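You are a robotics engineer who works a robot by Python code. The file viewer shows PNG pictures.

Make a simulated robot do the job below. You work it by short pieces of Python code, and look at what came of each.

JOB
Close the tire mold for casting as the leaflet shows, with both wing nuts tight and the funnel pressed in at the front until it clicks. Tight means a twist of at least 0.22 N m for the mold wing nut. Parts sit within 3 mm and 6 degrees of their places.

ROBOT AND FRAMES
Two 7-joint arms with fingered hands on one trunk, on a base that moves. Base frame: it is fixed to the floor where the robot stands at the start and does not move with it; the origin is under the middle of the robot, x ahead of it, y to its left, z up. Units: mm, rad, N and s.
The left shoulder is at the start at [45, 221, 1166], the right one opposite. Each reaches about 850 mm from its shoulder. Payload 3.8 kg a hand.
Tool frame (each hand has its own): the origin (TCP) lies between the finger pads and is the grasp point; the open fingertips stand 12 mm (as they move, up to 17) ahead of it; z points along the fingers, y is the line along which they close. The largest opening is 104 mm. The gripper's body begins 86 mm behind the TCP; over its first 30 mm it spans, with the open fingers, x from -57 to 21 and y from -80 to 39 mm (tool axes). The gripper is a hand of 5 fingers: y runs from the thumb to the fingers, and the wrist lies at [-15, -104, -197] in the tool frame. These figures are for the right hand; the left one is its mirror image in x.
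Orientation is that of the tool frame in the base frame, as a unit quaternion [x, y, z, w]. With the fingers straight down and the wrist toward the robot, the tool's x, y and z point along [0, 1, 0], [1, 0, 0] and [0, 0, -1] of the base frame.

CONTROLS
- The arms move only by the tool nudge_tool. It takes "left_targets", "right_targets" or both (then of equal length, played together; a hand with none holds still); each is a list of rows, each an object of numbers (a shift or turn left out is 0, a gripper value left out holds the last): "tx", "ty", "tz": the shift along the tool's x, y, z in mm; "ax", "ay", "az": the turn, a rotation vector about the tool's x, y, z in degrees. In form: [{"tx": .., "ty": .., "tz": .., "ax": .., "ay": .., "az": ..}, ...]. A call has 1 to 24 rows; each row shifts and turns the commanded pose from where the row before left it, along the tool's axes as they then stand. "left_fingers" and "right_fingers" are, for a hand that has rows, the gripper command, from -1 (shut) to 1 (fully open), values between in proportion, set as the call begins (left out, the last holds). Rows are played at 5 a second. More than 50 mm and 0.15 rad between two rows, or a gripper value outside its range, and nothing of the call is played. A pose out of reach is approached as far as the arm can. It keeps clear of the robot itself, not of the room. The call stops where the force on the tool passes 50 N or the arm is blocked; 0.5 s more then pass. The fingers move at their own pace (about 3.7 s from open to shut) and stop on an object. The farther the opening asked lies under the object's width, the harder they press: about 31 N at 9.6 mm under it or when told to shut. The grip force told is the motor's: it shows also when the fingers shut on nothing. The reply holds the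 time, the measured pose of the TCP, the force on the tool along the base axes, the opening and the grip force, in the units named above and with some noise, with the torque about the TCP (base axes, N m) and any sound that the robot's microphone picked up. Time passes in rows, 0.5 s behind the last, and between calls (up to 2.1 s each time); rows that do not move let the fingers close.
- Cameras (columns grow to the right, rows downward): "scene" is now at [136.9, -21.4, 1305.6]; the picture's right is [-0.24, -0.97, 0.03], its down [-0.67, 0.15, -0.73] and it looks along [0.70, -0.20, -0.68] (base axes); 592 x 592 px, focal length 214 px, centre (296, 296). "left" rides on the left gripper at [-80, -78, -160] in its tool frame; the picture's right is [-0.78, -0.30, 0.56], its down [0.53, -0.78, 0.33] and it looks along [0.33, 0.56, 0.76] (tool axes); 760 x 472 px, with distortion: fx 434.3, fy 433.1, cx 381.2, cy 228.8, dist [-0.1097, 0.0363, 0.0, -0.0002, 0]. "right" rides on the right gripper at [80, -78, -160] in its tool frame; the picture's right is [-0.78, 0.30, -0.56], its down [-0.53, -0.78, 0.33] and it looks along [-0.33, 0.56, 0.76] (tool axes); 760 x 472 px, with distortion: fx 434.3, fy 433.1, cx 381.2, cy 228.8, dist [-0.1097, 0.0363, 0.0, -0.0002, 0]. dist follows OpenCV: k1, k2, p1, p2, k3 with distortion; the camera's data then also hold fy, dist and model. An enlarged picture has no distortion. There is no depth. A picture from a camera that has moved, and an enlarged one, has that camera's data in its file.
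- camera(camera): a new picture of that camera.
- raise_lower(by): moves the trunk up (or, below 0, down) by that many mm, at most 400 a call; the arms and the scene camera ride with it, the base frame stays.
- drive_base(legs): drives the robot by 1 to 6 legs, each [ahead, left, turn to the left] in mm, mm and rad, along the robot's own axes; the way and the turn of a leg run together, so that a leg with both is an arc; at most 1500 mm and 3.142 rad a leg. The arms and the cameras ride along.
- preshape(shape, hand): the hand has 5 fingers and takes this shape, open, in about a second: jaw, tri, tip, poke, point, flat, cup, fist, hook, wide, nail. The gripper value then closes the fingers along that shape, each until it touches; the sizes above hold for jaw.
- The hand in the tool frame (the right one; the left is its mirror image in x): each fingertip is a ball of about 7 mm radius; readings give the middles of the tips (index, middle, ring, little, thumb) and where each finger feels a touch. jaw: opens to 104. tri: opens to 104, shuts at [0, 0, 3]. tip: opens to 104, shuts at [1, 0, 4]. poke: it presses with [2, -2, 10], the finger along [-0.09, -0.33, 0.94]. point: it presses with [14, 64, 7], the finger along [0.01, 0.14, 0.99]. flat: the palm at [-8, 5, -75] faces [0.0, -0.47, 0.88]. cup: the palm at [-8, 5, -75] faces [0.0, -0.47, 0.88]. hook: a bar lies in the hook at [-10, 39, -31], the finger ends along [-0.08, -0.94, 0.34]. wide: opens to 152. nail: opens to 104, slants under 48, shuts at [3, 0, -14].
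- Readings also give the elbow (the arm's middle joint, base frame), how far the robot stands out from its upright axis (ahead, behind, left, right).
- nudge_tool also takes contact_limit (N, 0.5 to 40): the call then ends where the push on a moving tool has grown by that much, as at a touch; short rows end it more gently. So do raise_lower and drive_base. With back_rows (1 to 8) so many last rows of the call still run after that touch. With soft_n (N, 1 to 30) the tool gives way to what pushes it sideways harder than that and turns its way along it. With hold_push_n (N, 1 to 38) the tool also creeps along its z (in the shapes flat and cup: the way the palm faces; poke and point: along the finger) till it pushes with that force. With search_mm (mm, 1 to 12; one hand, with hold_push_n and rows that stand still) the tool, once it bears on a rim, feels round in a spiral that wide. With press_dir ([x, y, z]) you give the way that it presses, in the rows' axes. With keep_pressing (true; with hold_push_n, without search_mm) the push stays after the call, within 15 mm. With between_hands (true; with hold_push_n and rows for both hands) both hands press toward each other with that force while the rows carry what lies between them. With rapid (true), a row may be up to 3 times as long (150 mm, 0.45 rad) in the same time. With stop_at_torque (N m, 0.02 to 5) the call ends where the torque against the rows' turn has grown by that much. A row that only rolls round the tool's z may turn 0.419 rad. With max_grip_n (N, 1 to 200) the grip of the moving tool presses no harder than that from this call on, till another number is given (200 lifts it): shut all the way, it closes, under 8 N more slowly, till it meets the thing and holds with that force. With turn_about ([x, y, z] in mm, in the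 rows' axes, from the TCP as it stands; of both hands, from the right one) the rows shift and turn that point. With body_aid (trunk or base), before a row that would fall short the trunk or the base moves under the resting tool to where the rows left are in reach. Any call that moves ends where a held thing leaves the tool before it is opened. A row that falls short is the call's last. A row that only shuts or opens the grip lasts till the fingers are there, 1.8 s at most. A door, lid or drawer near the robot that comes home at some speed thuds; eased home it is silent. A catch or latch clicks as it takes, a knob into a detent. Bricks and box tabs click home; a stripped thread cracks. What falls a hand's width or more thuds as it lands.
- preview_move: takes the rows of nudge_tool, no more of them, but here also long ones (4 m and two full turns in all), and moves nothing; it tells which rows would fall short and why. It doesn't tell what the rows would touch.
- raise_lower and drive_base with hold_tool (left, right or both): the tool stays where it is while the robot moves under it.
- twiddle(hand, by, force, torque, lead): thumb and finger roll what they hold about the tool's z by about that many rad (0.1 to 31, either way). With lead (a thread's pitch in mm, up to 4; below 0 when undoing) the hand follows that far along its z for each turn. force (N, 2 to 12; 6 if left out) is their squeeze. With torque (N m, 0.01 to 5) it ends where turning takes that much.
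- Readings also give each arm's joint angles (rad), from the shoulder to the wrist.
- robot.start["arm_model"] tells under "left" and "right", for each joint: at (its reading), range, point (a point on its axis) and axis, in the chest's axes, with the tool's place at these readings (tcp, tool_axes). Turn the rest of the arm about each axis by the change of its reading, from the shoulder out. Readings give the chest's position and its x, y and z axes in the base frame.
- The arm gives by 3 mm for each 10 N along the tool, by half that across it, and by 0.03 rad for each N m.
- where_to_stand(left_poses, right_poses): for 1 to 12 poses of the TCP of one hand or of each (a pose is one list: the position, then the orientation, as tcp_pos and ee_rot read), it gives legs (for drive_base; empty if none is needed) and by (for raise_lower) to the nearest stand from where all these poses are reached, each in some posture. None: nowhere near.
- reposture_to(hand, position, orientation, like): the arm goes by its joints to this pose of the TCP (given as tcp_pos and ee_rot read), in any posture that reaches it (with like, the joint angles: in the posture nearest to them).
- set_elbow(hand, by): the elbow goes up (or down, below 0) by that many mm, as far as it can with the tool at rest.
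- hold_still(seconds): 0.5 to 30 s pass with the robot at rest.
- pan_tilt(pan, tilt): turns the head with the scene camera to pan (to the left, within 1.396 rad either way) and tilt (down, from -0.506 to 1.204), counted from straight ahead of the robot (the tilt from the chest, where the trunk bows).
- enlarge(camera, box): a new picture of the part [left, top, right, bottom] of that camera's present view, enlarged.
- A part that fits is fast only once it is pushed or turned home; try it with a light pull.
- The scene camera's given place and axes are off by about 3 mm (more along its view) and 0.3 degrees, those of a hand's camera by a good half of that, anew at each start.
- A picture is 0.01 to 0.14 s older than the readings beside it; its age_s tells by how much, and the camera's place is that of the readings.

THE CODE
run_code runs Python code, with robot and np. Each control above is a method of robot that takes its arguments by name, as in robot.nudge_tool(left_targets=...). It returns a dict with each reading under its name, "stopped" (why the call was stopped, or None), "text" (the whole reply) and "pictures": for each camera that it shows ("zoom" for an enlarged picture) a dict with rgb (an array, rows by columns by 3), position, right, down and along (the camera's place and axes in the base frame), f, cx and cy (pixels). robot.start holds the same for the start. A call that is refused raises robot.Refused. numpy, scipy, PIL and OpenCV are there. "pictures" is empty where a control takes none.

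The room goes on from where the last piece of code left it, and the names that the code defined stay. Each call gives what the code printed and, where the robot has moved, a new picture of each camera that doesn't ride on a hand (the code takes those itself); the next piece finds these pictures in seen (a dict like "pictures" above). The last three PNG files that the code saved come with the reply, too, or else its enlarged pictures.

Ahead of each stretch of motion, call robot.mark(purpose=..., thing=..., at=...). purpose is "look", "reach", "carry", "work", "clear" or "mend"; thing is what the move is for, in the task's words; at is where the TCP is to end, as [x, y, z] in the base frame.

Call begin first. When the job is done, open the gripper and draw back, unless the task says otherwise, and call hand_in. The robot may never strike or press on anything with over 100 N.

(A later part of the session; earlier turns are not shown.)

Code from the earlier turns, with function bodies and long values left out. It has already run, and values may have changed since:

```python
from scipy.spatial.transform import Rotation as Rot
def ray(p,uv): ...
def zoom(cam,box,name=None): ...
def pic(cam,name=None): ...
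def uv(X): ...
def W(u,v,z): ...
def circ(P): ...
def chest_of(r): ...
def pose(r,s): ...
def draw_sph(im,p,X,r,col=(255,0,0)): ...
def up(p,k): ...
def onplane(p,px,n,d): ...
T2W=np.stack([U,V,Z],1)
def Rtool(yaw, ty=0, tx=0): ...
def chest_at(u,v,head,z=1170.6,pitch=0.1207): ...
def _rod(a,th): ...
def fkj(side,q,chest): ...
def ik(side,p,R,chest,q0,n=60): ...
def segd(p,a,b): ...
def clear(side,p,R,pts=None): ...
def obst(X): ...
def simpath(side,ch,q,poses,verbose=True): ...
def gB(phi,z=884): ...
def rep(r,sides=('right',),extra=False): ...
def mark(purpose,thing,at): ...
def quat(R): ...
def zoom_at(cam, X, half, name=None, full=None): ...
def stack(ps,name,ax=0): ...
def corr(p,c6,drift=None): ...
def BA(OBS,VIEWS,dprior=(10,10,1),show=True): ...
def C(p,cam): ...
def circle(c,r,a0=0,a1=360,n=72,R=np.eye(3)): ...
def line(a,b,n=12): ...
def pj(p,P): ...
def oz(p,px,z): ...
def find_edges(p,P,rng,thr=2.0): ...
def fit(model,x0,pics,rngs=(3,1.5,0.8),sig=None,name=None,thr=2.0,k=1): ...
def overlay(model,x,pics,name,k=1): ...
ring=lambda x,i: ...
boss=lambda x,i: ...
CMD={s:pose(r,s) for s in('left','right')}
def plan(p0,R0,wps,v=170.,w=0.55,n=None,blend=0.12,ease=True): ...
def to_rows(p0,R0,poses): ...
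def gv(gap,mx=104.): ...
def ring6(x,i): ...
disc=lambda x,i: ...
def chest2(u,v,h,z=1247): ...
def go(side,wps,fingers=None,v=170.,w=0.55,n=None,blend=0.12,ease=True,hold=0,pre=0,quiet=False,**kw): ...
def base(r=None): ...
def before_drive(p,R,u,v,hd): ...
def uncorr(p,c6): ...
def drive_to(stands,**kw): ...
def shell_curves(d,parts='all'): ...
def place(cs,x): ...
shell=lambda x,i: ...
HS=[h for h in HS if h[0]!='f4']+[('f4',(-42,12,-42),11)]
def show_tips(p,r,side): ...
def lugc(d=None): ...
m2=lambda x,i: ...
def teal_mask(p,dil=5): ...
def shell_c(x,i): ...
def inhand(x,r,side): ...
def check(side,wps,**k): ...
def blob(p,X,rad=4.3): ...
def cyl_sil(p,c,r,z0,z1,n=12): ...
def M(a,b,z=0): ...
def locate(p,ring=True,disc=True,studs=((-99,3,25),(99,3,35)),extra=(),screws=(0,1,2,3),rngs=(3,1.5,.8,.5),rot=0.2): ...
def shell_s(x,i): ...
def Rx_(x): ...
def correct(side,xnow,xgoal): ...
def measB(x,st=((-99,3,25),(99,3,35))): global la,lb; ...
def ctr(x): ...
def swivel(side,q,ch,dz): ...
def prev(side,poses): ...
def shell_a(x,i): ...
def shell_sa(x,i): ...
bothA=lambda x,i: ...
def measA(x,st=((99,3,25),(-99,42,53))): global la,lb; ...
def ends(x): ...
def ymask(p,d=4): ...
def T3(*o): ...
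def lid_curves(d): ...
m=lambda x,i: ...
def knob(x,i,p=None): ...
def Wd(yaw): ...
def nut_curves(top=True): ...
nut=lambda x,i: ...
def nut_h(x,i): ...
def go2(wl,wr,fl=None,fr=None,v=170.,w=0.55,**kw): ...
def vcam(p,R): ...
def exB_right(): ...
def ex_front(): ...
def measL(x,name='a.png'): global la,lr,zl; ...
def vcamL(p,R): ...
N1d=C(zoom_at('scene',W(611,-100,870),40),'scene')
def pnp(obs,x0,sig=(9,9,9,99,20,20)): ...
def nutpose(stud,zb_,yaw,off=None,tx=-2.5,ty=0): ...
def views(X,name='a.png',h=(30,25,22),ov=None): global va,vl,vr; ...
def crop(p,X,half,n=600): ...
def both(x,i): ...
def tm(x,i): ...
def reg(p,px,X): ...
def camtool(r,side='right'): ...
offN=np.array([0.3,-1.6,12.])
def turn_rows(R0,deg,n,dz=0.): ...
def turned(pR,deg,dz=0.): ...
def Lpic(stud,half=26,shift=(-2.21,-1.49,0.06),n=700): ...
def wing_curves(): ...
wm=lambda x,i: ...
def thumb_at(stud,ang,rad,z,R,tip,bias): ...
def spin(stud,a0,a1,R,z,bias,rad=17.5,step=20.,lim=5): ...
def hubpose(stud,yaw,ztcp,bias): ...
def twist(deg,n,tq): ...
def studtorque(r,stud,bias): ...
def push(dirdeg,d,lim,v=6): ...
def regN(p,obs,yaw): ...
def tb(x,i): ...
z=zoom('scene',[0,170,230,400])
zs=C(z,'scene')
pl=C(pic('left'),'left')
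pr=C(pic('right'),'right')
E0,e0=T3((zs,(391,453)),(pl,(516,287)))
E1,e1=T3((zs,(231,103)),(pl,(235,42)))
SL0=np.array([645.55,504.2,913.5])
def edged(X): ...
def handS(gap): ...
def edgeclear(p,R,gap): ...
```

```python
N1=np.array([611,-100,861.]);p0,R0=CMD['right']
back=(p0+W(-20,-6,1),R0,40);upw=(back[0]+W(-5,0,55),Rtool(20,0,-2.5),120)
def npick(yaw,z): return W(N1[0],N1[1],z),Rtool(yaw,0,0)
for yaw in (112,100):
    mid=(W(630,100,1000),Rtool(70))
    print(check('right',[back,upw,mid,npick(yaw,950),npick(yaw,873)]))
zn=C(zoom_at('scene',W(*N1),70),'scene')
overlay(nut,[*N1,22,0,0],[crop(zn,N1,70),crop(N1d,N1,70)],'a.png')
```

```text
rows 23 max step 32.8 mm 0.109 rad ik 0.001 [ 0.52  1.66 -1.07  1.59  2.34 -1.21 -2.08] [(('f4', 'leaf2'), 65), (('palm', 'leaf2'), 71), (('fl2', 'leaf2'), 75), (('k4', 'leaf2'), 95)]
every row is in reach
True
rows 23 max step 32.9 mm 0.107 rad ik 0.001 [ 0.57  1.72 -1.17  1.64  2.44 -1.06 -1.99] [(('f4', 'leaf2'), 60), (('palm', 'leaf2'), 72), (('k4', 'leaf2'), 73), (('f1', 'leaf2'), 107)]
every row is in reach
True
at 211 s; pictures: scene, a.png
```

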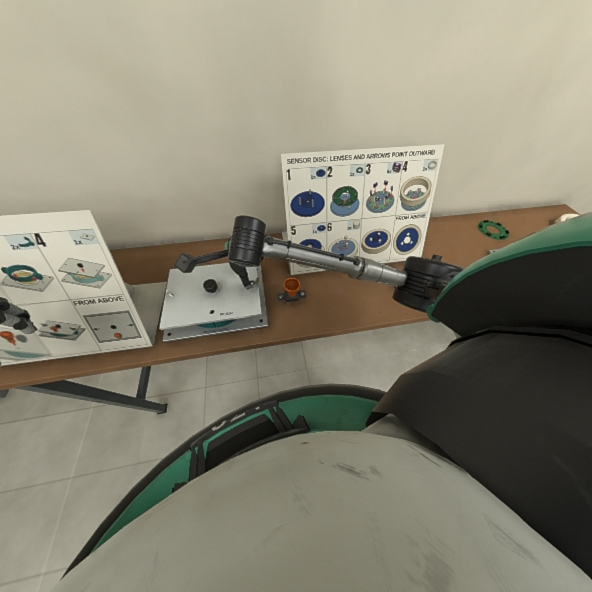

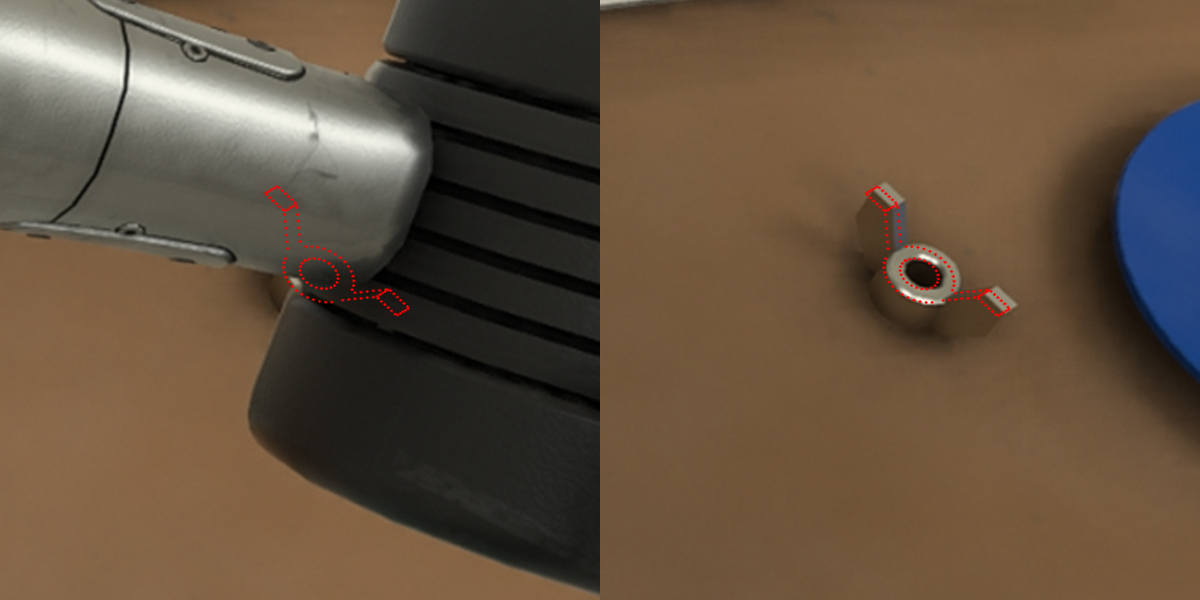

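```python
N1=np.array([611.2,-101.2,861.])
back=(p0+W(-21,-6,1),R0,45);upw=(back[0]+W(-4,0,45),Rtool(16,0,-2.5),110)
mark('clear','wing nut',upw[0])
r=go('right',[back,upw],blend=0.04)
if not r['stopped']:
    wps=[(W(645,230,995),Rtool(38)),(W(620,0,965),Rtool(90)),(W(612,-95,925),Rtool(110)),npick(112,903)]
    if check('right',wps,v=200):
        mark('reach','wing nut',W(N1[0],N1[1],873))
        r=go('right',wps,v=200,fingers=gv(28))
        zn=C(zoom_at('scene',W(*N1)+[0,0,15],45),'scene');zr=C(zoom_at('right',W(*N1)+[0,0,15],45),'right')
        PN=[crop(zn,N1+[0,0,15],45),crop(zr,N1+[0,0,15],45)]
        overlay(nut,[*N1,22,0,0],PN,'a.png');print(camtool(r))
```

```text
t 212.7 stopped: None
right uvz [658.7 321.9 975.9] yaw 16.3 tilt [-1.2 -0.1  0. ] F [ 0.   0.7 -0.5] M [-0.01 -0.03  0.  ] gap 42.9 grip 0.2
  q [0.707, 0.583, -0.916, 2.189, 0.339, -1.686, 1.033] elbow [ 509.  -26. 1052.] tips [[9.5, 30.3, 3.4], [-8.7, 30.6, 2.8], [-24.8, -6.9, -55.8], [-35.9, -7.7, -61.7], [0.9, -29.3, 2.7]]
   right joints allow a turn about the tool's z of : [0.524, -4.189]
  meas-cmd [ 0.6  2.5 -1.4] [-0.45  1.21  0.29]
rows 17 max step 31.4 mm 0.107 rad ik 0.001 [ 0.54  1.74 -1.05  1.65  2.37 -1.23 -2.07] [(('f4', 'leaf2'), 78), (('palm', 'leaf2'), 85), (('fl2', 'leaf2'), 89), (('k4', 'leaf2'), 94)]
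every row is in reach
t 216.6 stopped: None
right uvz [ 614.1 -100.7  905.3] yaw 112.6 tilt [-0.1  1.3 -0. ] F [ 0.1 -0.2  0.2] M [ 0.02 -0.04  0.  ] gap 25.9 grip 0.0
  q [0.52, 1.717, -1.012, 1.634, 2.347, -1.271, -2.042] elbow [ 389. -215. 1267.] tips [[9.2, 20.6, 3.7], [-8.8, 21.4, 4.2], [-25.1, -7.3, -54.4], [-37.3, -8.3, -63.0], [-2.2, -21.9, 3.5]]
   right joints allow a turn about the tool's z of : [2.094, -1.571]
  meas-cmd [2.9 0.5 2.3] [-0.4   1.2   0.57]
[  81.77  -76.03 -160.65]
at 217 s; pictures: scene, a.png
```

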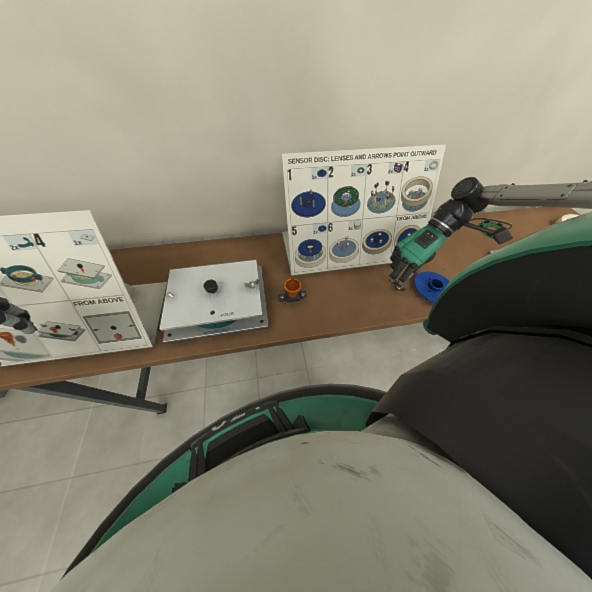

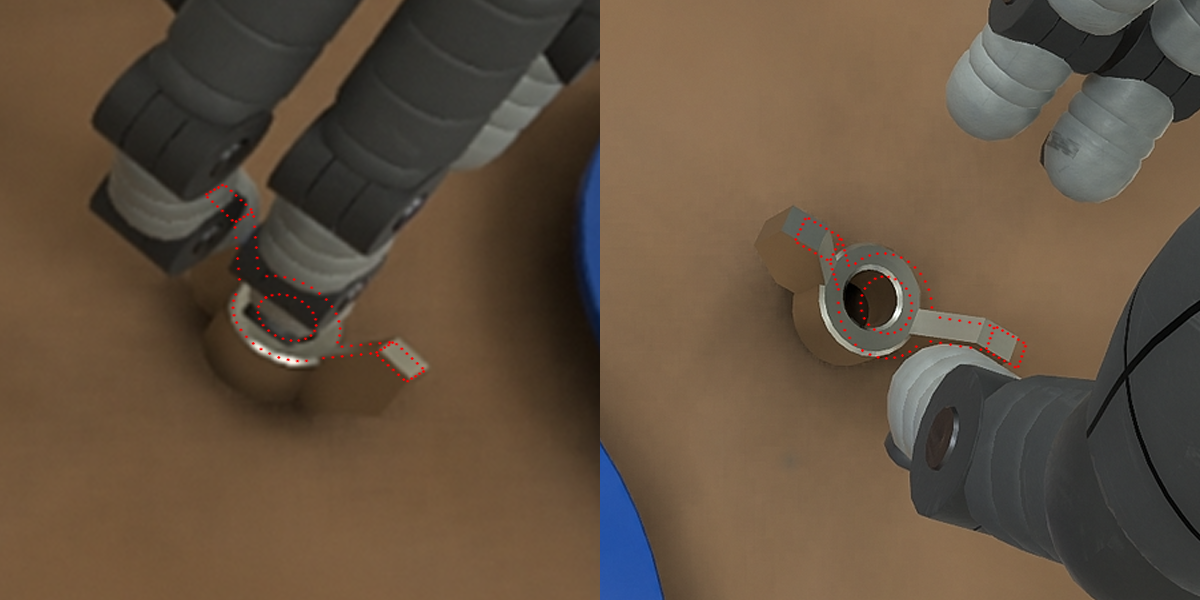

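```python
CT=np.array([80.5,-77.8,-160.])
def truetcp(r):
    t0,R0=pose(r,'right');return t0+R0@(camtool(r)-CT),R0
tt,Rt=truetcp(r);print(uv(tt))
p=PN[1]
obs=[(p,(20,-2,19.7),(193,206)),(p,(20,2,19.7),(184,230)),(p,(14,-2,19.7),(227,230)),(p,(14,2,19.7),(218,252)),(p,(0,0,10.5),(272,298)),(p,(-14,-2,19.7),(389,318)),(p,(-14,2,19.7),(380,345)),(p,(-20,-2,19.7),(418,336)),(p,(-20,2,19.7),(409,362))]
xn=pnp(obs,[*N1,202,0,0],sig=(9,9,1,99,.1,.1))
print('in tool',Rt.T@(W(*xn[:3])-tt))
def tm2(x,i):
    Rc_=T2W.T@np.stack([p['right'],p['down'],p['along']],1)
    return [circle(uv(tt+Rt@np.array(r['right_fingertips'][k])),6.6,R=Rc_,n=30) for k in (0,1,4)]+place(nut_curves(),xn)
overlay(tm2,[0],[p],'a.png')
```

```text
[612.25 -99.54 905.99]
pnp [ 608.72 -102.97  863.56  202.     -0.01   -0.01] [0.24 0.37 0.44 0.07 0.64 0.46 0.54 0.16 0.07]
in tool [ 3.64 -1.88 42.52]
at 217 s; pictures: a.png
```

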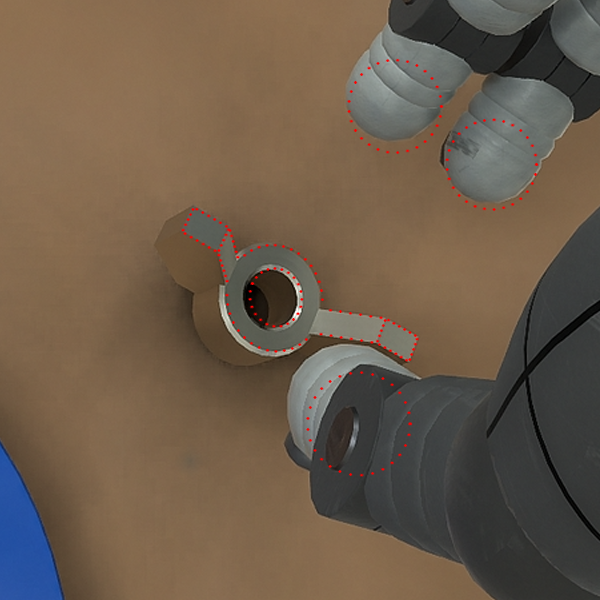

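```python
CMD['right']=(tt.copy(),Rt.copy());Rn=Rtool(112,0,-2.5);sh=Rtool(112)@np.array([2.8,-0.8,0])
pb=tt+sh;pb[2]=886;pc_=pb.copy();pc_[2]=871.5
r=go('right',[(pb,Rn,25),(pc_,Rn,9)],contact_limit=2.5,ease=False)
tt,Rt=truetcp(r);print(uv(tt),uv(CMD['right'][0]))
zn=C(zoom_at('scene',W(*N1)+[0,0,10],40),'scene');zr=C(zoom_at('right',W(*N1)+[0,0,10],40),'right')
PN=[crop(zn,N1+[0,0,10],40),crop(zr,N1+[0,0,10],40)];stack(PN,'a.png',1)
```

```text
t 219.6 stopped: stopped in row 13 (right hand): the force on the tool changed by as much as was asked; the commanded pose now lies on the row's line, as far along as the tool got
right uvz [ 611.6 -100.7  873.8] yaw 112.2 tilt [-2.3 -0.   0. ] F [-0.  -0.3  0.4] M [0.   0.02 0.04] gap 26.5 grip 0.1
  q [0.494, 1.66, -1.059, 1.562, 2.389, -1.234, -2.135] elbow [ 397. -216. 1254.] tips [[9.2, 20.6, 3.7], [-8.8, 21.4, 4.2], [-25.1, -7.3, -54.4], [-37.3, -8.3, -63.0], [0.3, -22.0, 3.4]]
   right_touch : [None, None, None, None, [4.8, -24.7, 12.0]]
   right joints allow a turn about the tool's z of : [2.094, -1.571]
   stopped in row 13 (right hand) : the force on the tool changed by as much as was asked; the commanded pose now lies on the row's line, as far along as the tool got
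  meas-cmd [1.7 0.6 0. ] [-0.18 -0.11  0.22]
[610.61 -99.86 874.48] [ 609.95 -101.33  873.76]
at 220 s; pictures: scene, a.png
```

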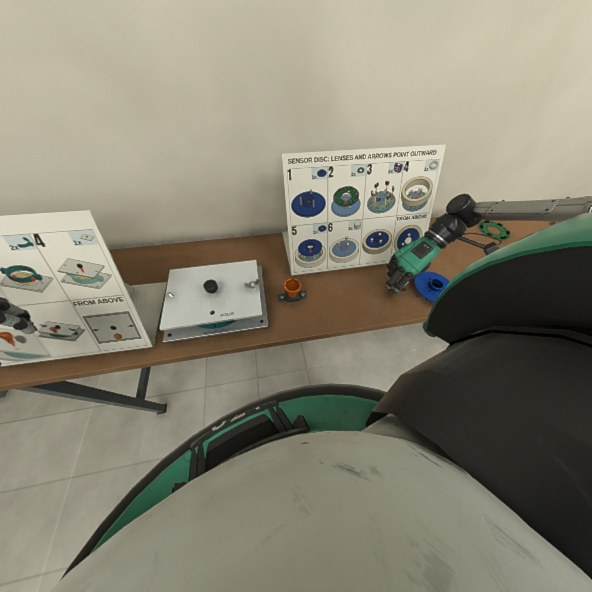

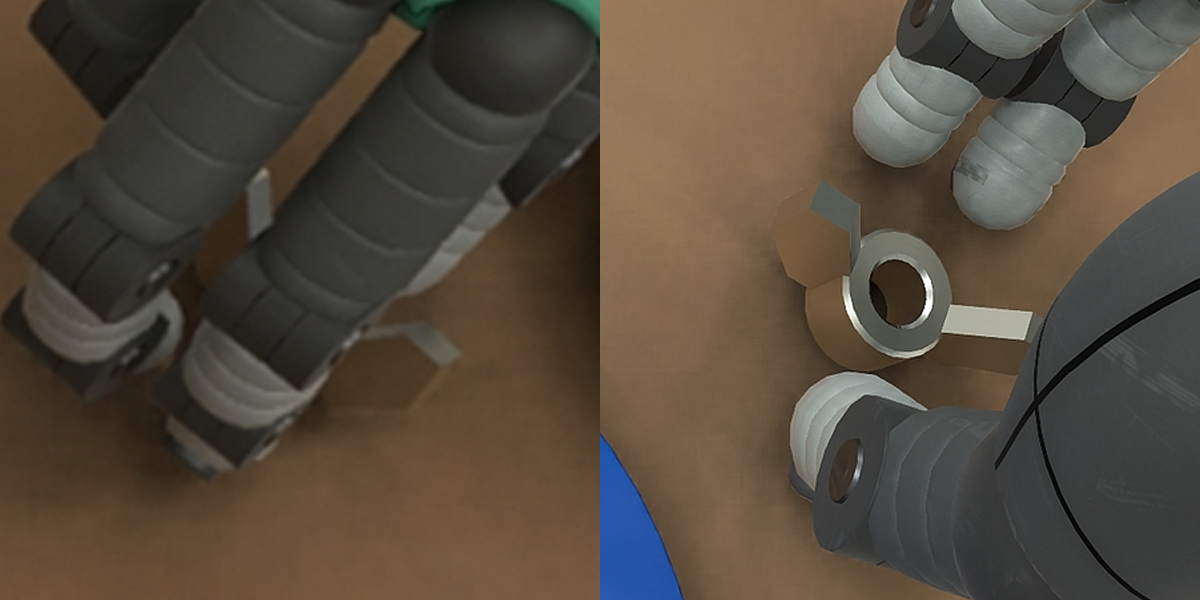

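```python
r=go('right',[],fingers=-1,max_grip_n=9,hold=5)
if 6<r['right_finger_gap']<14 and r['right_gripper_force']>5:
    p0,R0=CMD['right'];mark('carry','wing nut',W(*SL0[:2],930))
    r=go('right',[(p0+W(0,0,10),R0,25),(p0+W(0,0,35),R0,60)])
tt,Rt=truetcp(r);nb=uv(tt+Rt@offN);print(nb)
zr=C(zoom_at('right',W(*nb)+[0,0,10],28),'right');PN=[crop(zr,nb+[0,0,10],28)]
overlay(nut,[*nb,202,0,0],PN,'a.png')
```

```text
t 221.8 stopped: None
right uvz [ 611.6 -100.7  873.5] yaw 112.1 tilt [-2.4 -0.1  0. ] F [-0.  -0.3  0.3] M [-0.    0.01  0.02] gap 8.7 grip 6.1
  q [0.494, 1.658, -1.059, 1.56, 2.389, -1.234, -2.136] elbow [ 397. -216. 1254.] tips [[9.5, 11.9, 3.6], [-8.1, 10.1, 4.0], [-25.0, -6.3, -63.6], [-37.2, -6.5, -68.6], [0.0, -12.9, 2.6]]
   left_mean force : [-0.12, -0.05, 0.02]
   right_mean force : [0.16, -0.18, 0.5]
   right_touch : [[6.9, 7.2, 3.6], [-4.9, 5.6, 3.6], None, None, [2.1, -8.1, 2.8]]
   right joints allow a turn about the tool's z of : [2.094, -1.571]
  meas-cmd [ 1.7  0.6 -0.3] [-0.04 -0.18  0.11]
t 223.5 stopped: None
right uvz [ 612.5 -101.5  908.8] yaw 112.1 tilt [-2.4 -0.1  0. ] F [-0.6  0.2 -0.6] M [-0.02  0.01  0.01] gap 8.7 grip 6.0
  q [0.518, 1.735, -1.033, 1.62, 2.416, -1.274, -2.103] elbow [ 387. -217. 1274.] tips [[9.5, 11.9, 3.6], [-8.1, 10.1, 4.0], [-25.1, -5.2, -64.8], [-38.0, -4.3, -69.7], [0.0, -12.9, 2.6]]
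   right_touch : [[6.8, 7.6, 4.3], [-5.6, 6.1, 3.9], None, None, [1.6, -7.5, 2.6]]
   right joints allow a turn about the tool's z of : [2.094, -1.571]
  meas-cmd [ 2.6 -0.2  0. ] [-0.04 -0.18  0.11]
[ 612.36 -102.32  895.95]
at 223 s; pictures: scene, a.png
```

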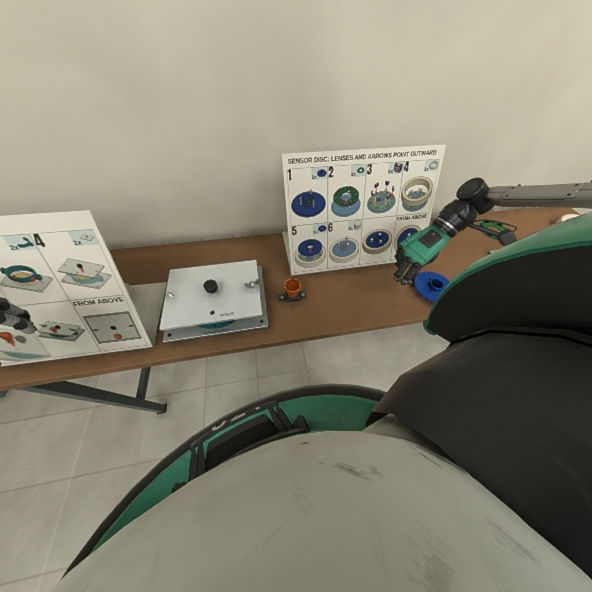

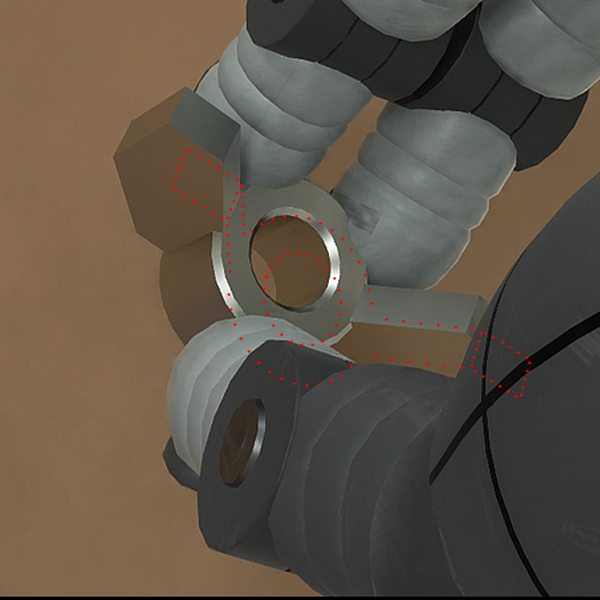

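```python
CT=np.array([79.8,-78.9,-159.6]);tt,Rt=truetcp(r);p=PN[0]
obs=[(p,(20,-2,19.7),(184,87)),(p,(20,2,19.7),(169,122)),(p,(14,-2,19.7),(240,124)),(p,(14,2,19.7),(225,157)),(p,(20,2,10.6),(113,157)),(p,(12,2,1),(135,231)),(p,(0,0,10.5),(295,259)),(p,(-14,-2,19.7),(482,296)),(p,(-14,2,19.7),(469,334)),(p,(-7.7,2,10.6),(351,321)),(p,(-7.7,-2,10.6),(365,285))]
xn=pnp(obs,[*nb,202,0,0],sig=(3,3,1,99,5,5));o=Rt.T@(W(*xn[:3])-tt);print(o)
offN=np.array([0.3,0.3,12.]);hubT=np.array([0.3,0.4,3.5])
Rn=CMD['right'][1];goal=(W(SL0[0],SL0[1],935.5)+W(1.0,0,0)-Rn@offN,Rn)
wps=[(W(615,-60,955),Rn),(W(630,150,990),Rn),(W(644,440,985),Rn),(goal[0]+W(0,-6,22),Rn,120),(goal[0],Rn,40)]
C1=goal
print(check('right',wps+[(goal[0]-[0,0,17],Rn),turned((goal[0]-[0,0,17],Rn),50),turned((goal[0]-[0,0,17],Rn),105)],v=200))
pl_,Rl_=pose(r,'left');print([(n,uv(pl_+Rl_@(np.array(c)*[-1,1,1])).round().tolist(),rr) for n,c,rr in HS])
e=turned((goal[0]-[0,0,17],Rn),105);print([(n,uv(e[0]+e[1]@np.array(c)).round().tolist(),rr) for n,c,rr in HS])
```

```text
pnp [ 608.83 -102.49  898.87  197.56   -2.74   -1.48] [0.18 0.03 0.08 0.34 0.4  0.3  0.16 0.49 0.44 0.27 0.22]
[ 2.93 -1.41  9.52]
rows 38 max step 39.6 mm 0.109 rad ik 0.001 [ 0.89 -0.01 -1.2   1.54  0.1  -1.69  1.31] [(('f1', 'leaf1'), 4), (('k1', 'leaf1'), 10), (('palm', 'leaf1'), 13), (('k4', 'leaf1'), 25)]
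every row is in reach
False
[('wrist', [425.0, 812.0, 1187.0], 45), ('fl', [453.0, 776.0, 1156.0], 38), ('fl2', [474.0, 749.0, 1132.0], 40), ('palm', [502.0, 720.0, 1118.0], 42), ('k1', [510.0, 673.0, 1114.0], 14), ('k4', [546.0, 713.0, 1107.0], 14), ('cam', [368.0, 724.0, 1188.0], 26), ('br', [407.0, 739.0, 1171.0], 14), ('th', [464.0, 726.0, 1086.0], 22), ('f1', [526.0, 649.0, 1076.0], 11), ('f4', [540.0, 706.0, 1070.0], 11)]
[('wrist', [536.0, 475.0, 1123.0], 45), ('fl', [572.0, 480.0, 1080.0], 38), ('fl2', [598.0, 483.0, 1048.0], 40), ('palm', [634.0, 485.0, 1025.0], 42), ('k1', [665.0, 516.0, 1006.0], 14), ('k4', [670.0, 461.0, 1009.0], 14), ('cam', [540.0, 578.0, 1100.0], 26), ('br', [559.0, 538.0, 1087.0], 14), ('th', [593.0, 497.0, 998.0], 22), ('f1', [683.0, 516.0, 962.0], 11), ('f4', [661.0, 463.0, 973.0], 11)]
at 223 s; pictures: scene
```

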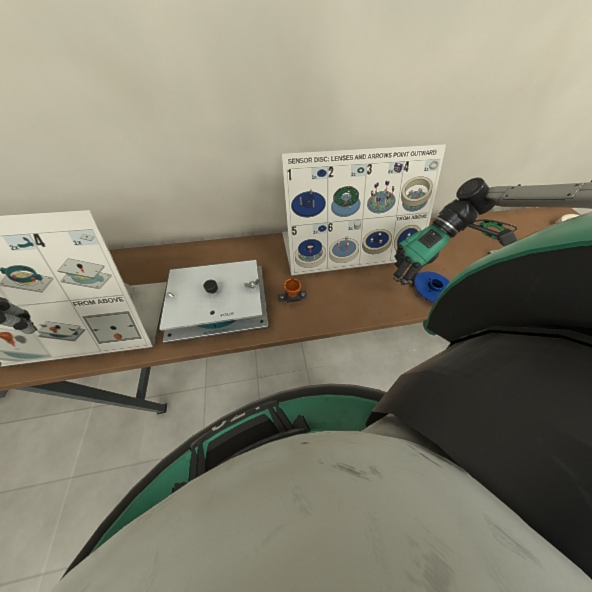

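```python
offN=np.array([0.7,0.2,12.]);hubT=np.array([0.5,0.3,3.5])
Rg=Rot.from_rotvec(T2W@np.radians([2.2,1.0,0])).as_matrix()@Rn
goal=(W(SL0[0],SL0[1],936)+W(0.5,-1.0,0)-Rg@offN,Rg)
wps=[(W(615,-60,955),Rn),(W(630,150,990),Rn),(W(644,430,985),Rg),(goal[0]+W(0,-14,18),Rg,130),(goal[0],Rg,40)]
print(edgeclear(*goal,10))
r=go('right',wps,v=200)
print(uv(truetcp(r)[0]))
V5=views(M(0,99,60),h=(30,30,25))
```

```text
[(np.float64(21.7), 'i4'), (np.float64(22.6), 'palm')]
t 228.0 stopped: None
right uvz [649.6 502.5 946.1] yaw 111.8 tilt [-4.7  0.4 -0. ] F [-0.3 -0.5 -0.3] M [-0.01  0.01 -0.03] gap 6.9 grip 8.9
  q [1.075, 0.19, -1.1, 1.272, 1.48, -1.197, -0.838] elbow [ 561.  103. 1105.] tips [[9.6, 10.9, 4.3], [-9.3, 9.3, 3.8], [-25.1, -5.2, -64.8], [-38.0, -4.3, -69.7], [0.0, -12.9, 2.6]]
   right_touch : [[6.4, 7.3, 3.7], [-6.2, 6.6, 3.6], None, None, [1.1, -7.7, 3.0]]
   right joints allow a turn about the tool's z of : [3.142, -0.873]
  meas-cmd [ 2.4  0.2 -1.8] [-0.28  0.22 -0.21]
[648.   503.75 945.59]
at 228 s; pictures: scene, a.png
```

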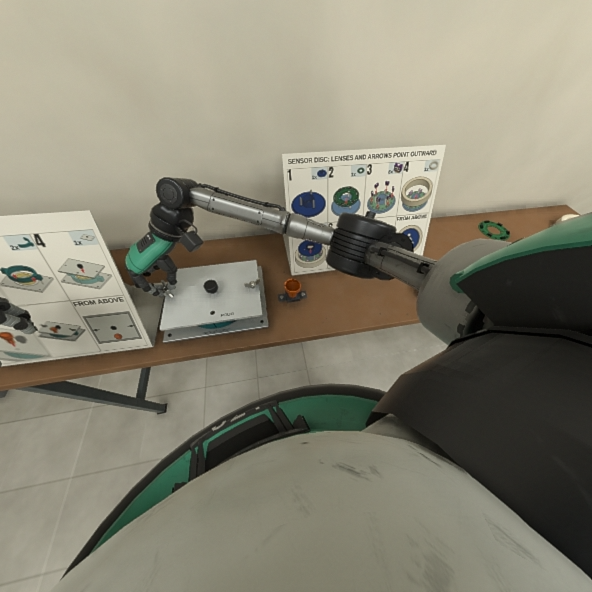

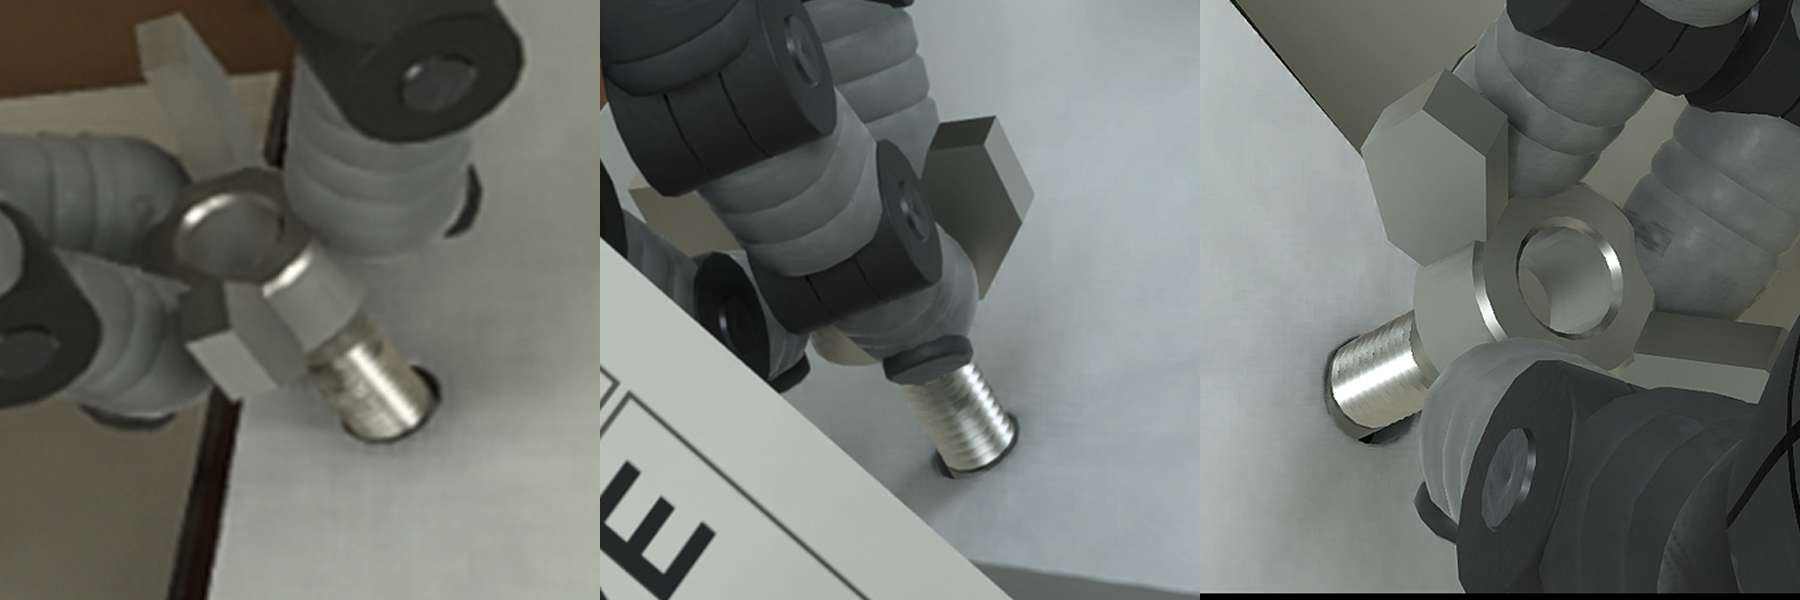

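```python
Q=[reg(V5[0],(388,403),SL0),reg(V5[1],(376,442),SL0),reg(V5[2],(174,382),SL0)]
p=Q[2]
obs=[(p,(20,2,19.7),(223,107)),(p,(20,-2,19.7),(245,68)),(p,(14,-2,19.7),(306,118)),(p,(14,2,19.7),(285,157)),(p,(20,2,10.6),(162,152)),(p,(12,2,1),(185,238)),(p,(0,0,10.5),(370,277)),(p,(-7.7,2,10.6),(436,353)),(p,(-7.7,-2,10.6),(453,312)),(p,(-14,-2,19.7),(582,327)),(p,(-14,2,19.7),(565,372)),
 (Q[0],(0,0,10.5),(230,235)),(Q[0],(20,-2,19.7),(185,344)),(Q[0],(20,2,19.7),(229,329)),(Q[0],(20,-2,10.6),(228,403)),(Q[0],(20,2,10.6),(274,388)),(Q[0],(-20,-2,19.7),(134,24)),(Q[0],(-20,2,19.7),(177,11)),
 (Q[1],(20,2,19.7),(395,116)),(Q[1],(20,-2,19.7),(384,144)),(Q[1],(20,2,10.6),(434,194)),(Q[1],(20,-2,10.6),(423,223))]
xn=pnp(obs,[*SL0[:2],935,196,0,0])
V3=Q;overlay(both,[*xn,*SL0[:2]],Q,'a.png')
```

```text
reg [-0.43 -0.27 -0.46]
reg [-0.27 -0.58  0.19]
reg [-1.12  1.79  0.83]
pnp [645.26 505.3  935.14 194.1    1.22  -1.32] [0.26 0.2  0.1  0.14 0.47 0.44 0.18 0.12 0.17 0.32 0.39 0.58 0.25 0.36 0.57 0.41 0.38 0.46 0.38 0.39 0.4  0.45]
at 228 s; pictures: a.png
```

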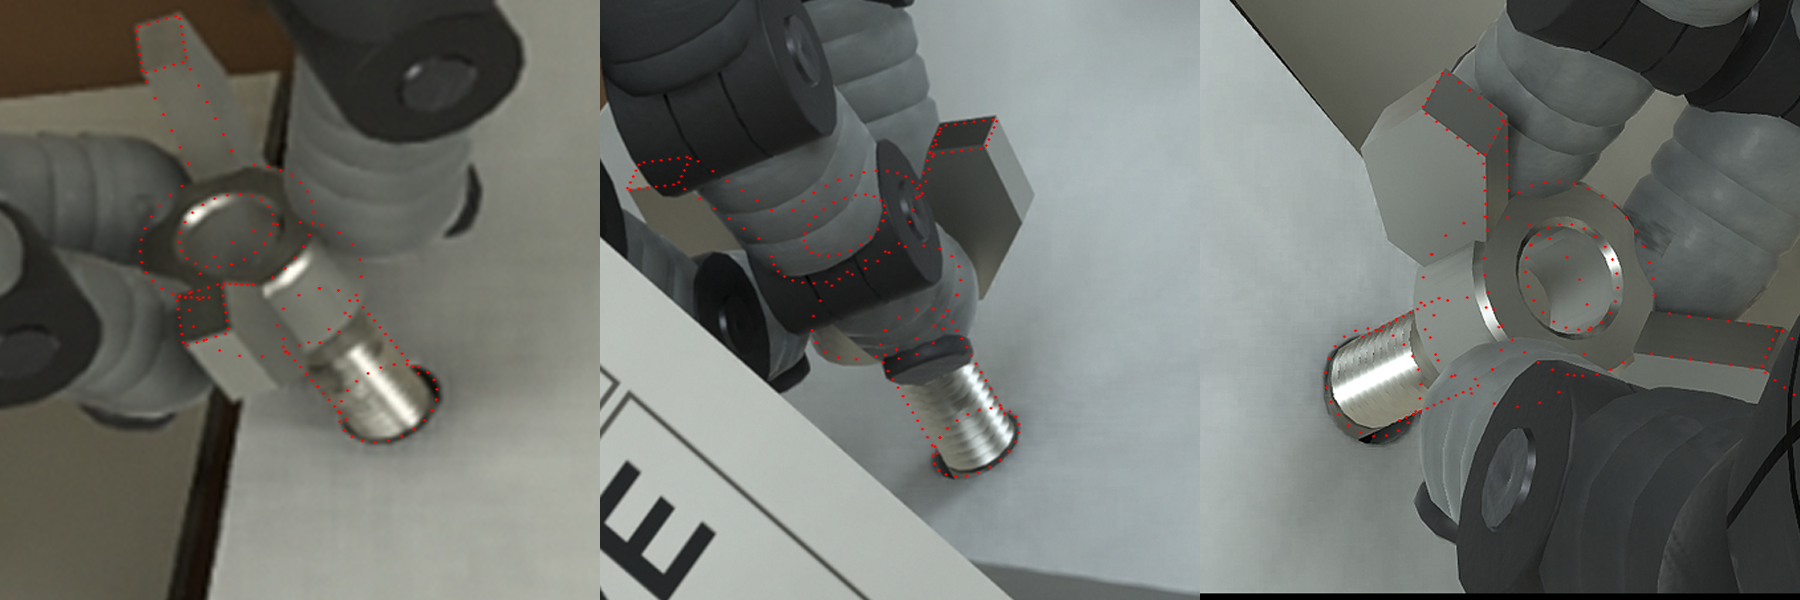

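```python
pg,Rg=correct('right',xn,[645.45,504.3,932,xn[3],0.2,-0.2]);C1=(pg.copy(),Rg.copy())
r=go('right',[(pg,Rg,7),(pg+W(0,0,-16),Rg,6)],ease=False,contact_limit=3,blend=0.02)
print('nut z',932+CMD['right'][0][2]-pg[2])
V5=views(M(0,99,52),h=(30,30,25))
```

```text
t 231.9 stopped: stopped in row 16 (right hand): the force on the tool changed by as much as was asked; the commanded pose now lies on the row's line, as far along as the tool got
right uvz [649.9 502.4 929.2] yaw 111.7 tilt [-4.5  1.5 -0.1] F [ 0.  -0.1  1.3] M [-0.02  0.   -0.03] gap 8.8 grip 7.7
  q [1.058, 0.175, -1.103, 1.225, 1.48, -1.194, -0.869] elbow [ 558.  106. 1102.] tips [[9.6, 10.9, 4.3], [-9.1, 9.3, 4.6], [-25.1, -5.2, -64.8], [-38.0, -4.3, -69.7], [-1.4, -12.6, 3.5]]
   right_touch : [[7.5, 6.7, 3.5], [-5.1, 6.0, 4.3], None, None, [1.0, -8.1, 2.6]]
   right joints allow a turn about the tool's z of : [2.967, -0.698]
   stopped in row 16 (right hand) : the force on the tool changed by as much as was asked; the commanded pose now lies on the row's line, as far along as the tool got
  meas-cmd [ 2.3  0.9 -0. ] [ 0.09 -0.04 -0.17]
nut z 916.4110076239665
at 232 s; pictures: scene, a.png
```

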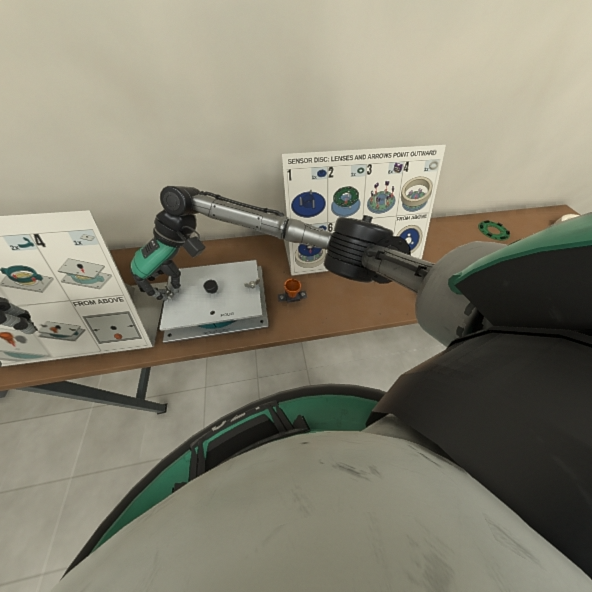

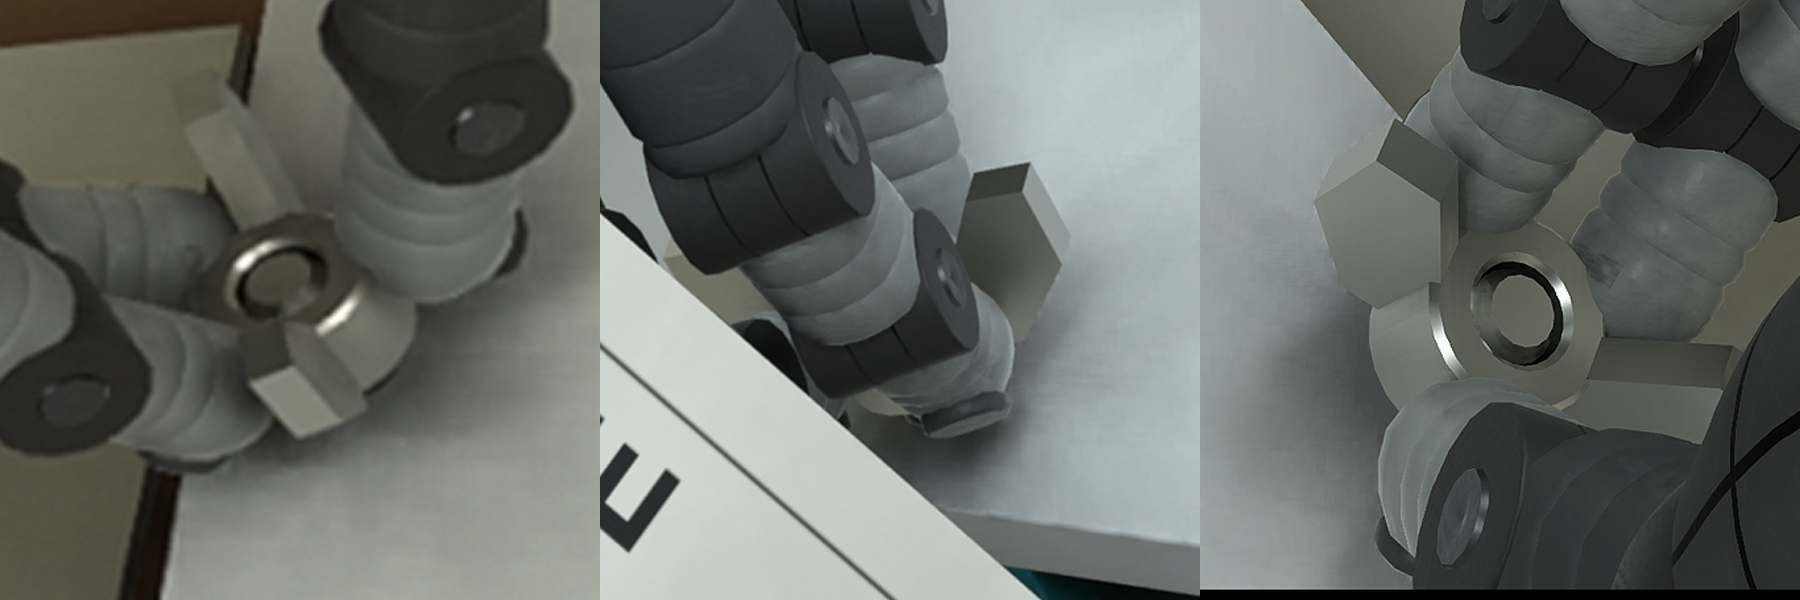

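```python
C0=(CMD['right'][0].copy(),CMD['right'][1].copy());p0,R0=C0
print([edgeclear(*turned(C0,a),10)[0] for a in range(0,105,15)])
e=turned(C0,104);prev('right',[turned(C0,a) for a in np.linspace(0,104,15)[1:]])
mark('work','wing nut',e[0])
r=robot.nudge_tool(right_targets=turn_rows(R0,104,14),turn_about=[float(x) for x in offN],hold_push_n=3,press_dir=[float(x) for x in R0.T@np.array([0,0,-1.])],stop_at_torque=0.2)
rep(r);tt,Rt=truetcp(r);print(uv(tt),uv(e[0]))
V5=views(M(0,99,52),h=(30,30,25))
```

```text
[(np.float64(24.9), 'k1'), (np.float64(23.1), 'k1'), (np.float64(22.9), 'k1'), (np.float64(24.4), 'k1'), (np.float64(27.3), 'k1'), (np.float64(31.1), 'k1'), (np.float64(34.7), 'palm')]
every row is in reach
t 235.2 stopped: None
right uvz [646.8 501.8 928.7] yaw 7.6 tilt [-4.5  1.8 -0.1] F [0.2 1.9 3.5] M [ 0.01 -0.02  0.05] gap 8.0 grip 9.2
  q [0.806, 0.003, -1.152, 1.59, 0.005, -1.658, 1.271] elbow [ 502.  146. 1041.] tips [[9.1, 9.7, 3.4], [-8.6, 11.1, 3.9], [-25.1, -5.2, -64.8], [-38.0, -4.3, -69.7], [0.4, -12.5, 2.4]]
   right_touch : [[5.8, 5.9, 2.5], [-7.9, 6.6, 4.4], None, None, [-0.3, -7.2, 3.2]]
   right joints allow a turn about the tool's z of : [0.698, -2.793]
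[645.01 502.39 927.94] [645.3  501.05 929.22]
at 235 s; pictures: scene, a.png
```

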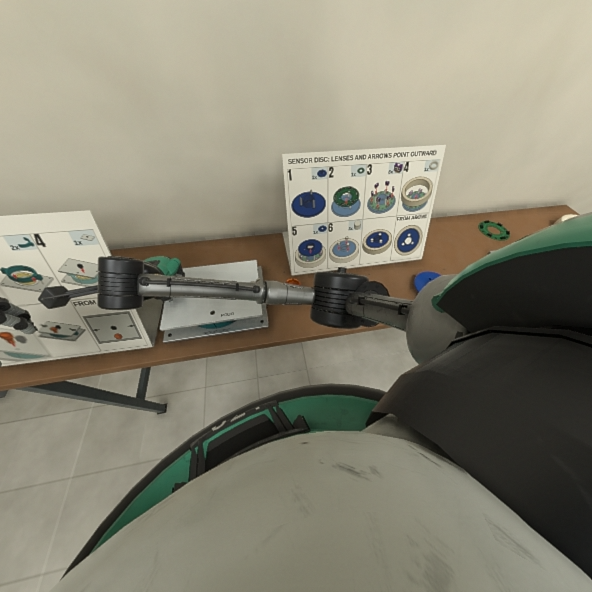

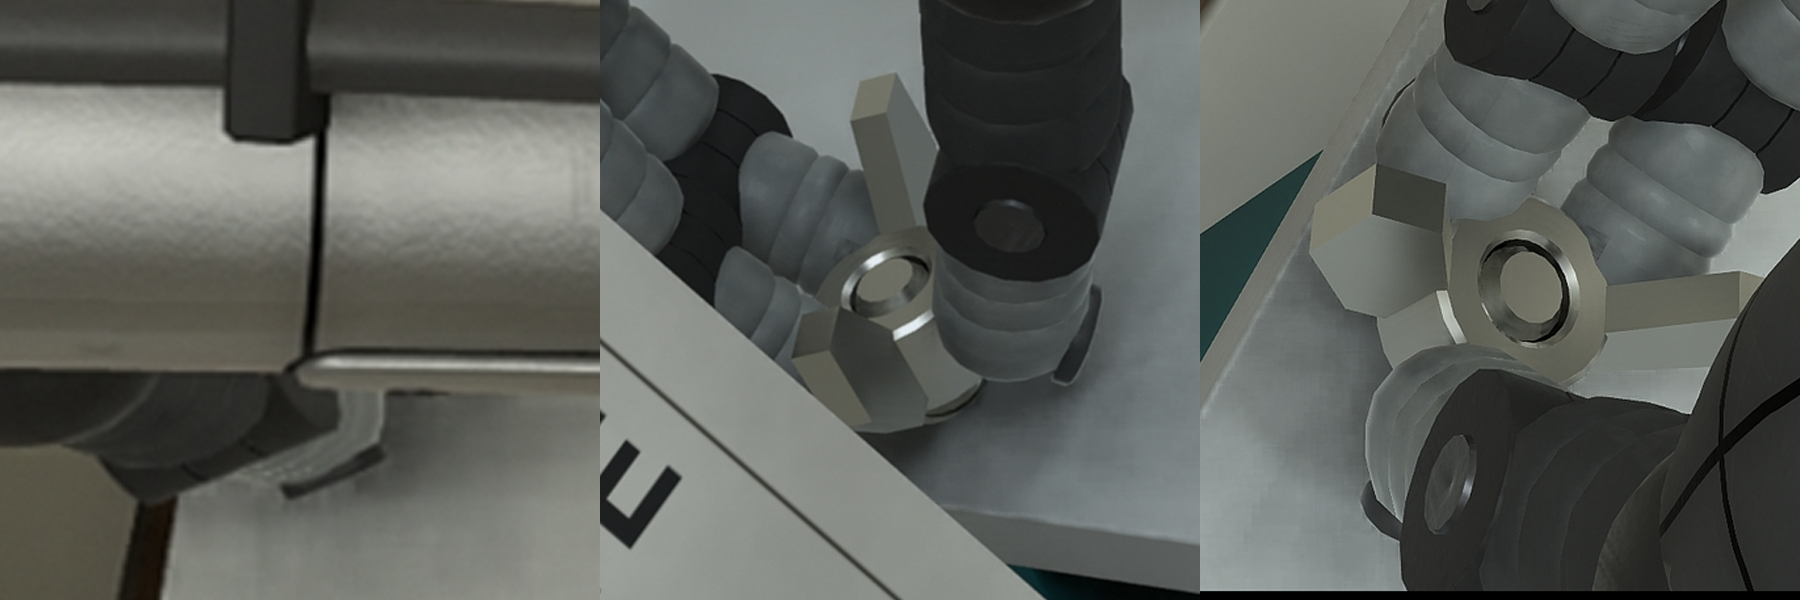

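```python
CMD['right']=(e[0]-np.array([0,0,1.0]),e[1])
o_,v_=ray(V5[2],(330,288));ot=Rt.T@(o_-tt);vt=Rt.T@v_;print([ (ot+vt*(z-ot[2])/vt[2]).round(1) for z in(-1,0,1,2)])
biasL=W(0.0,-1.2,-1.5);Rs=Rtool(8,6,-3.5);TT=(0.2,-28.2,3.1)
print(min(edgeclear(*thumb_at(SL0,a,16,928,Rs,TT,W(0,0,0)),40)[0] for a in range(0,360,20)))
print(min(clear('right',*thumb_at(SL0,a,16,928,Rs,TT,W(0,0,0)))[0] for a in range(0,360,20)))
s0=thumb_at(SL0,180,16.5,930.5,Rs,TT,biasL);print(uv(s0[0]-CMD['right'][0]))
prev('right',[s0]+[thumb_at(SL0,a,16,928,Rs,TT,biasL) for a in range(160,-200,-20)])
stack([C(pic('left'),'left'),C(pic('right'),'right')],'a.png',1)
```

```text
[array([ 1.1,  1.2, -1. ]), array([0.6, 1.7, 0. ]), array([0.1, 2.2, 1. ]), array([-0.3,  2.7,  2. ])]
(np.float64(20.2), 'palm')
(14, 'palm', 'leaf1')
[11.54  5.14  5.55]
every row is in reach
at 235 s; pictures: scene, a.png
```

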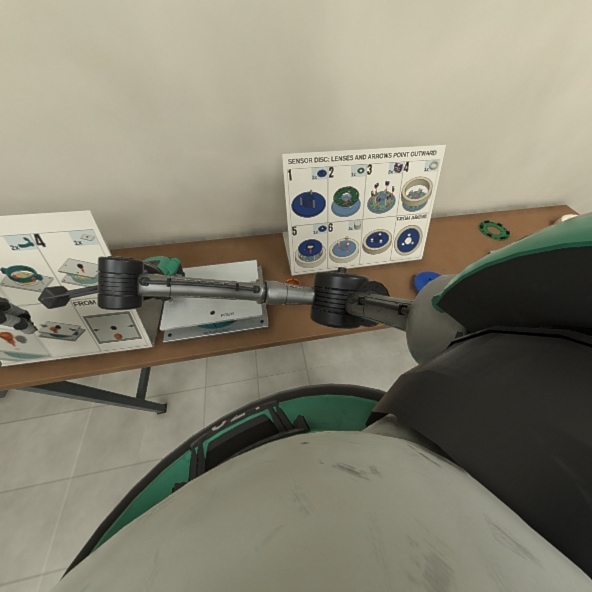

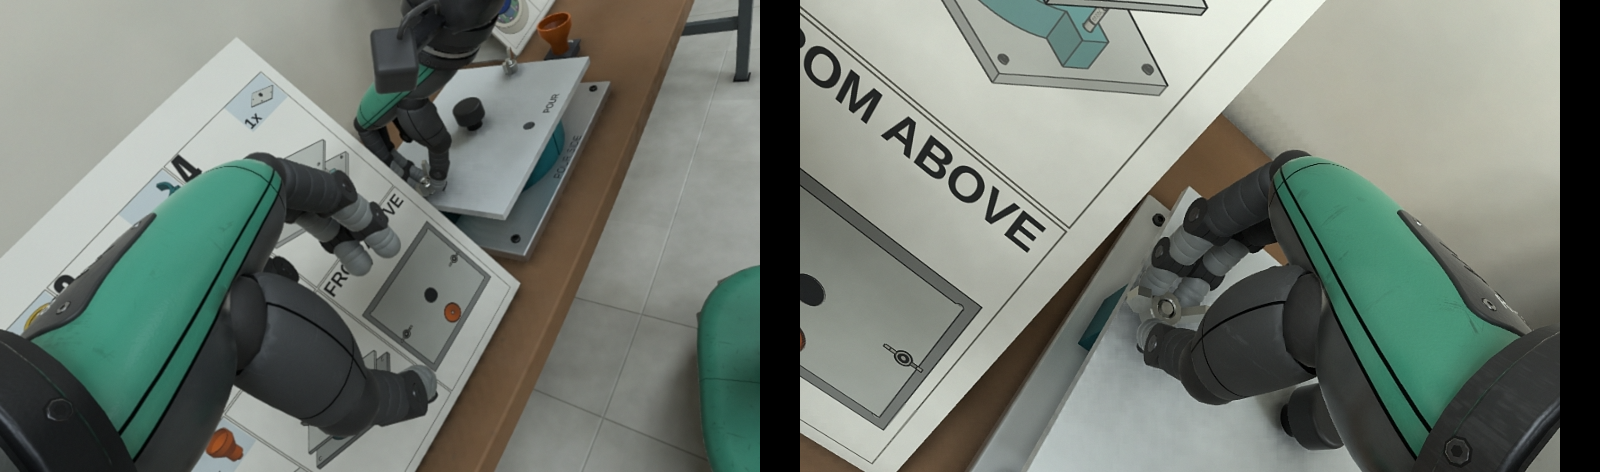

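```python
biasL=W(1.0,-1.3,-1.5)
s0=thumb_at(SL0,178,16.5,930.5,Rs,TT,biasL)
mark('work','wing nut',s0[0])
r=go('right',[s0],fingers=gv(40),max_grip_n=200,pre=2,n=6)
if not r['stopped'] and np.linalg.norm(r['right_ft_force'])<3:
    r,ang=spin(SL0,178,178-500,Rs,930,biasL,rad=16,step=21,lim=6)
V5=views(M(0,99,52),h=(34,34,34))
```

```text
t 238.5 stopped: None
right uvz [659.4 507.8 931.8] yaw 7.6 tilt [-3.6  5.8 -0.2] F [ 0.5 -0.5  0.4] M [0.02 0.01 0.  ] gap 39.8 grip 0.0
  q [0.803, 0.016, -1.103, 1.581, 0.037, -1.592, 1.267] elbow [ 505.  140. 1041.] tips [[9.4, 27.0, 4.7], [-8.8, 27.8, 4.2], [-25.9, -7.1, -56.1], [-35.9, -7.7, -61.9], [-0.7, -28.2, 2.8]]
   right joints allow a turn about the tool's z of : [0.698, -2.793]
  meas-cmd [ 1.5  1.1 -2. ] [-0.15 -0.15 -0.06]
t 244.5 stopped: None
right uvz [687.5 517.3 932.6] yaw 7.6 tilt [-3.8  5.8 -0.2] F [-1.5  2.7  0.8] M [-0.01 -0.03 -0.1 ] gap 37.8 grip 0.1
  q [0.846, -0.017, -1.072, 1.464, 0.056, -1.525, 1.234] elbow [ 508.  153. 1051.] tips [[9.4, 27.0, 4.7], [-8.8, 27.8, 4.2], [-25.9, -7.1, -56.1], [-35.9, -7.7, -61.9], [1.8, -24.8, 2.4]]
   right_touch : [None, None, None, None, [-4.9, -27.3, -2.9]]
   right joints allow a turn about the tool's z of : [0.698, -2.443]
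ang -322
at 245 s; pictures: scene, a.png
```

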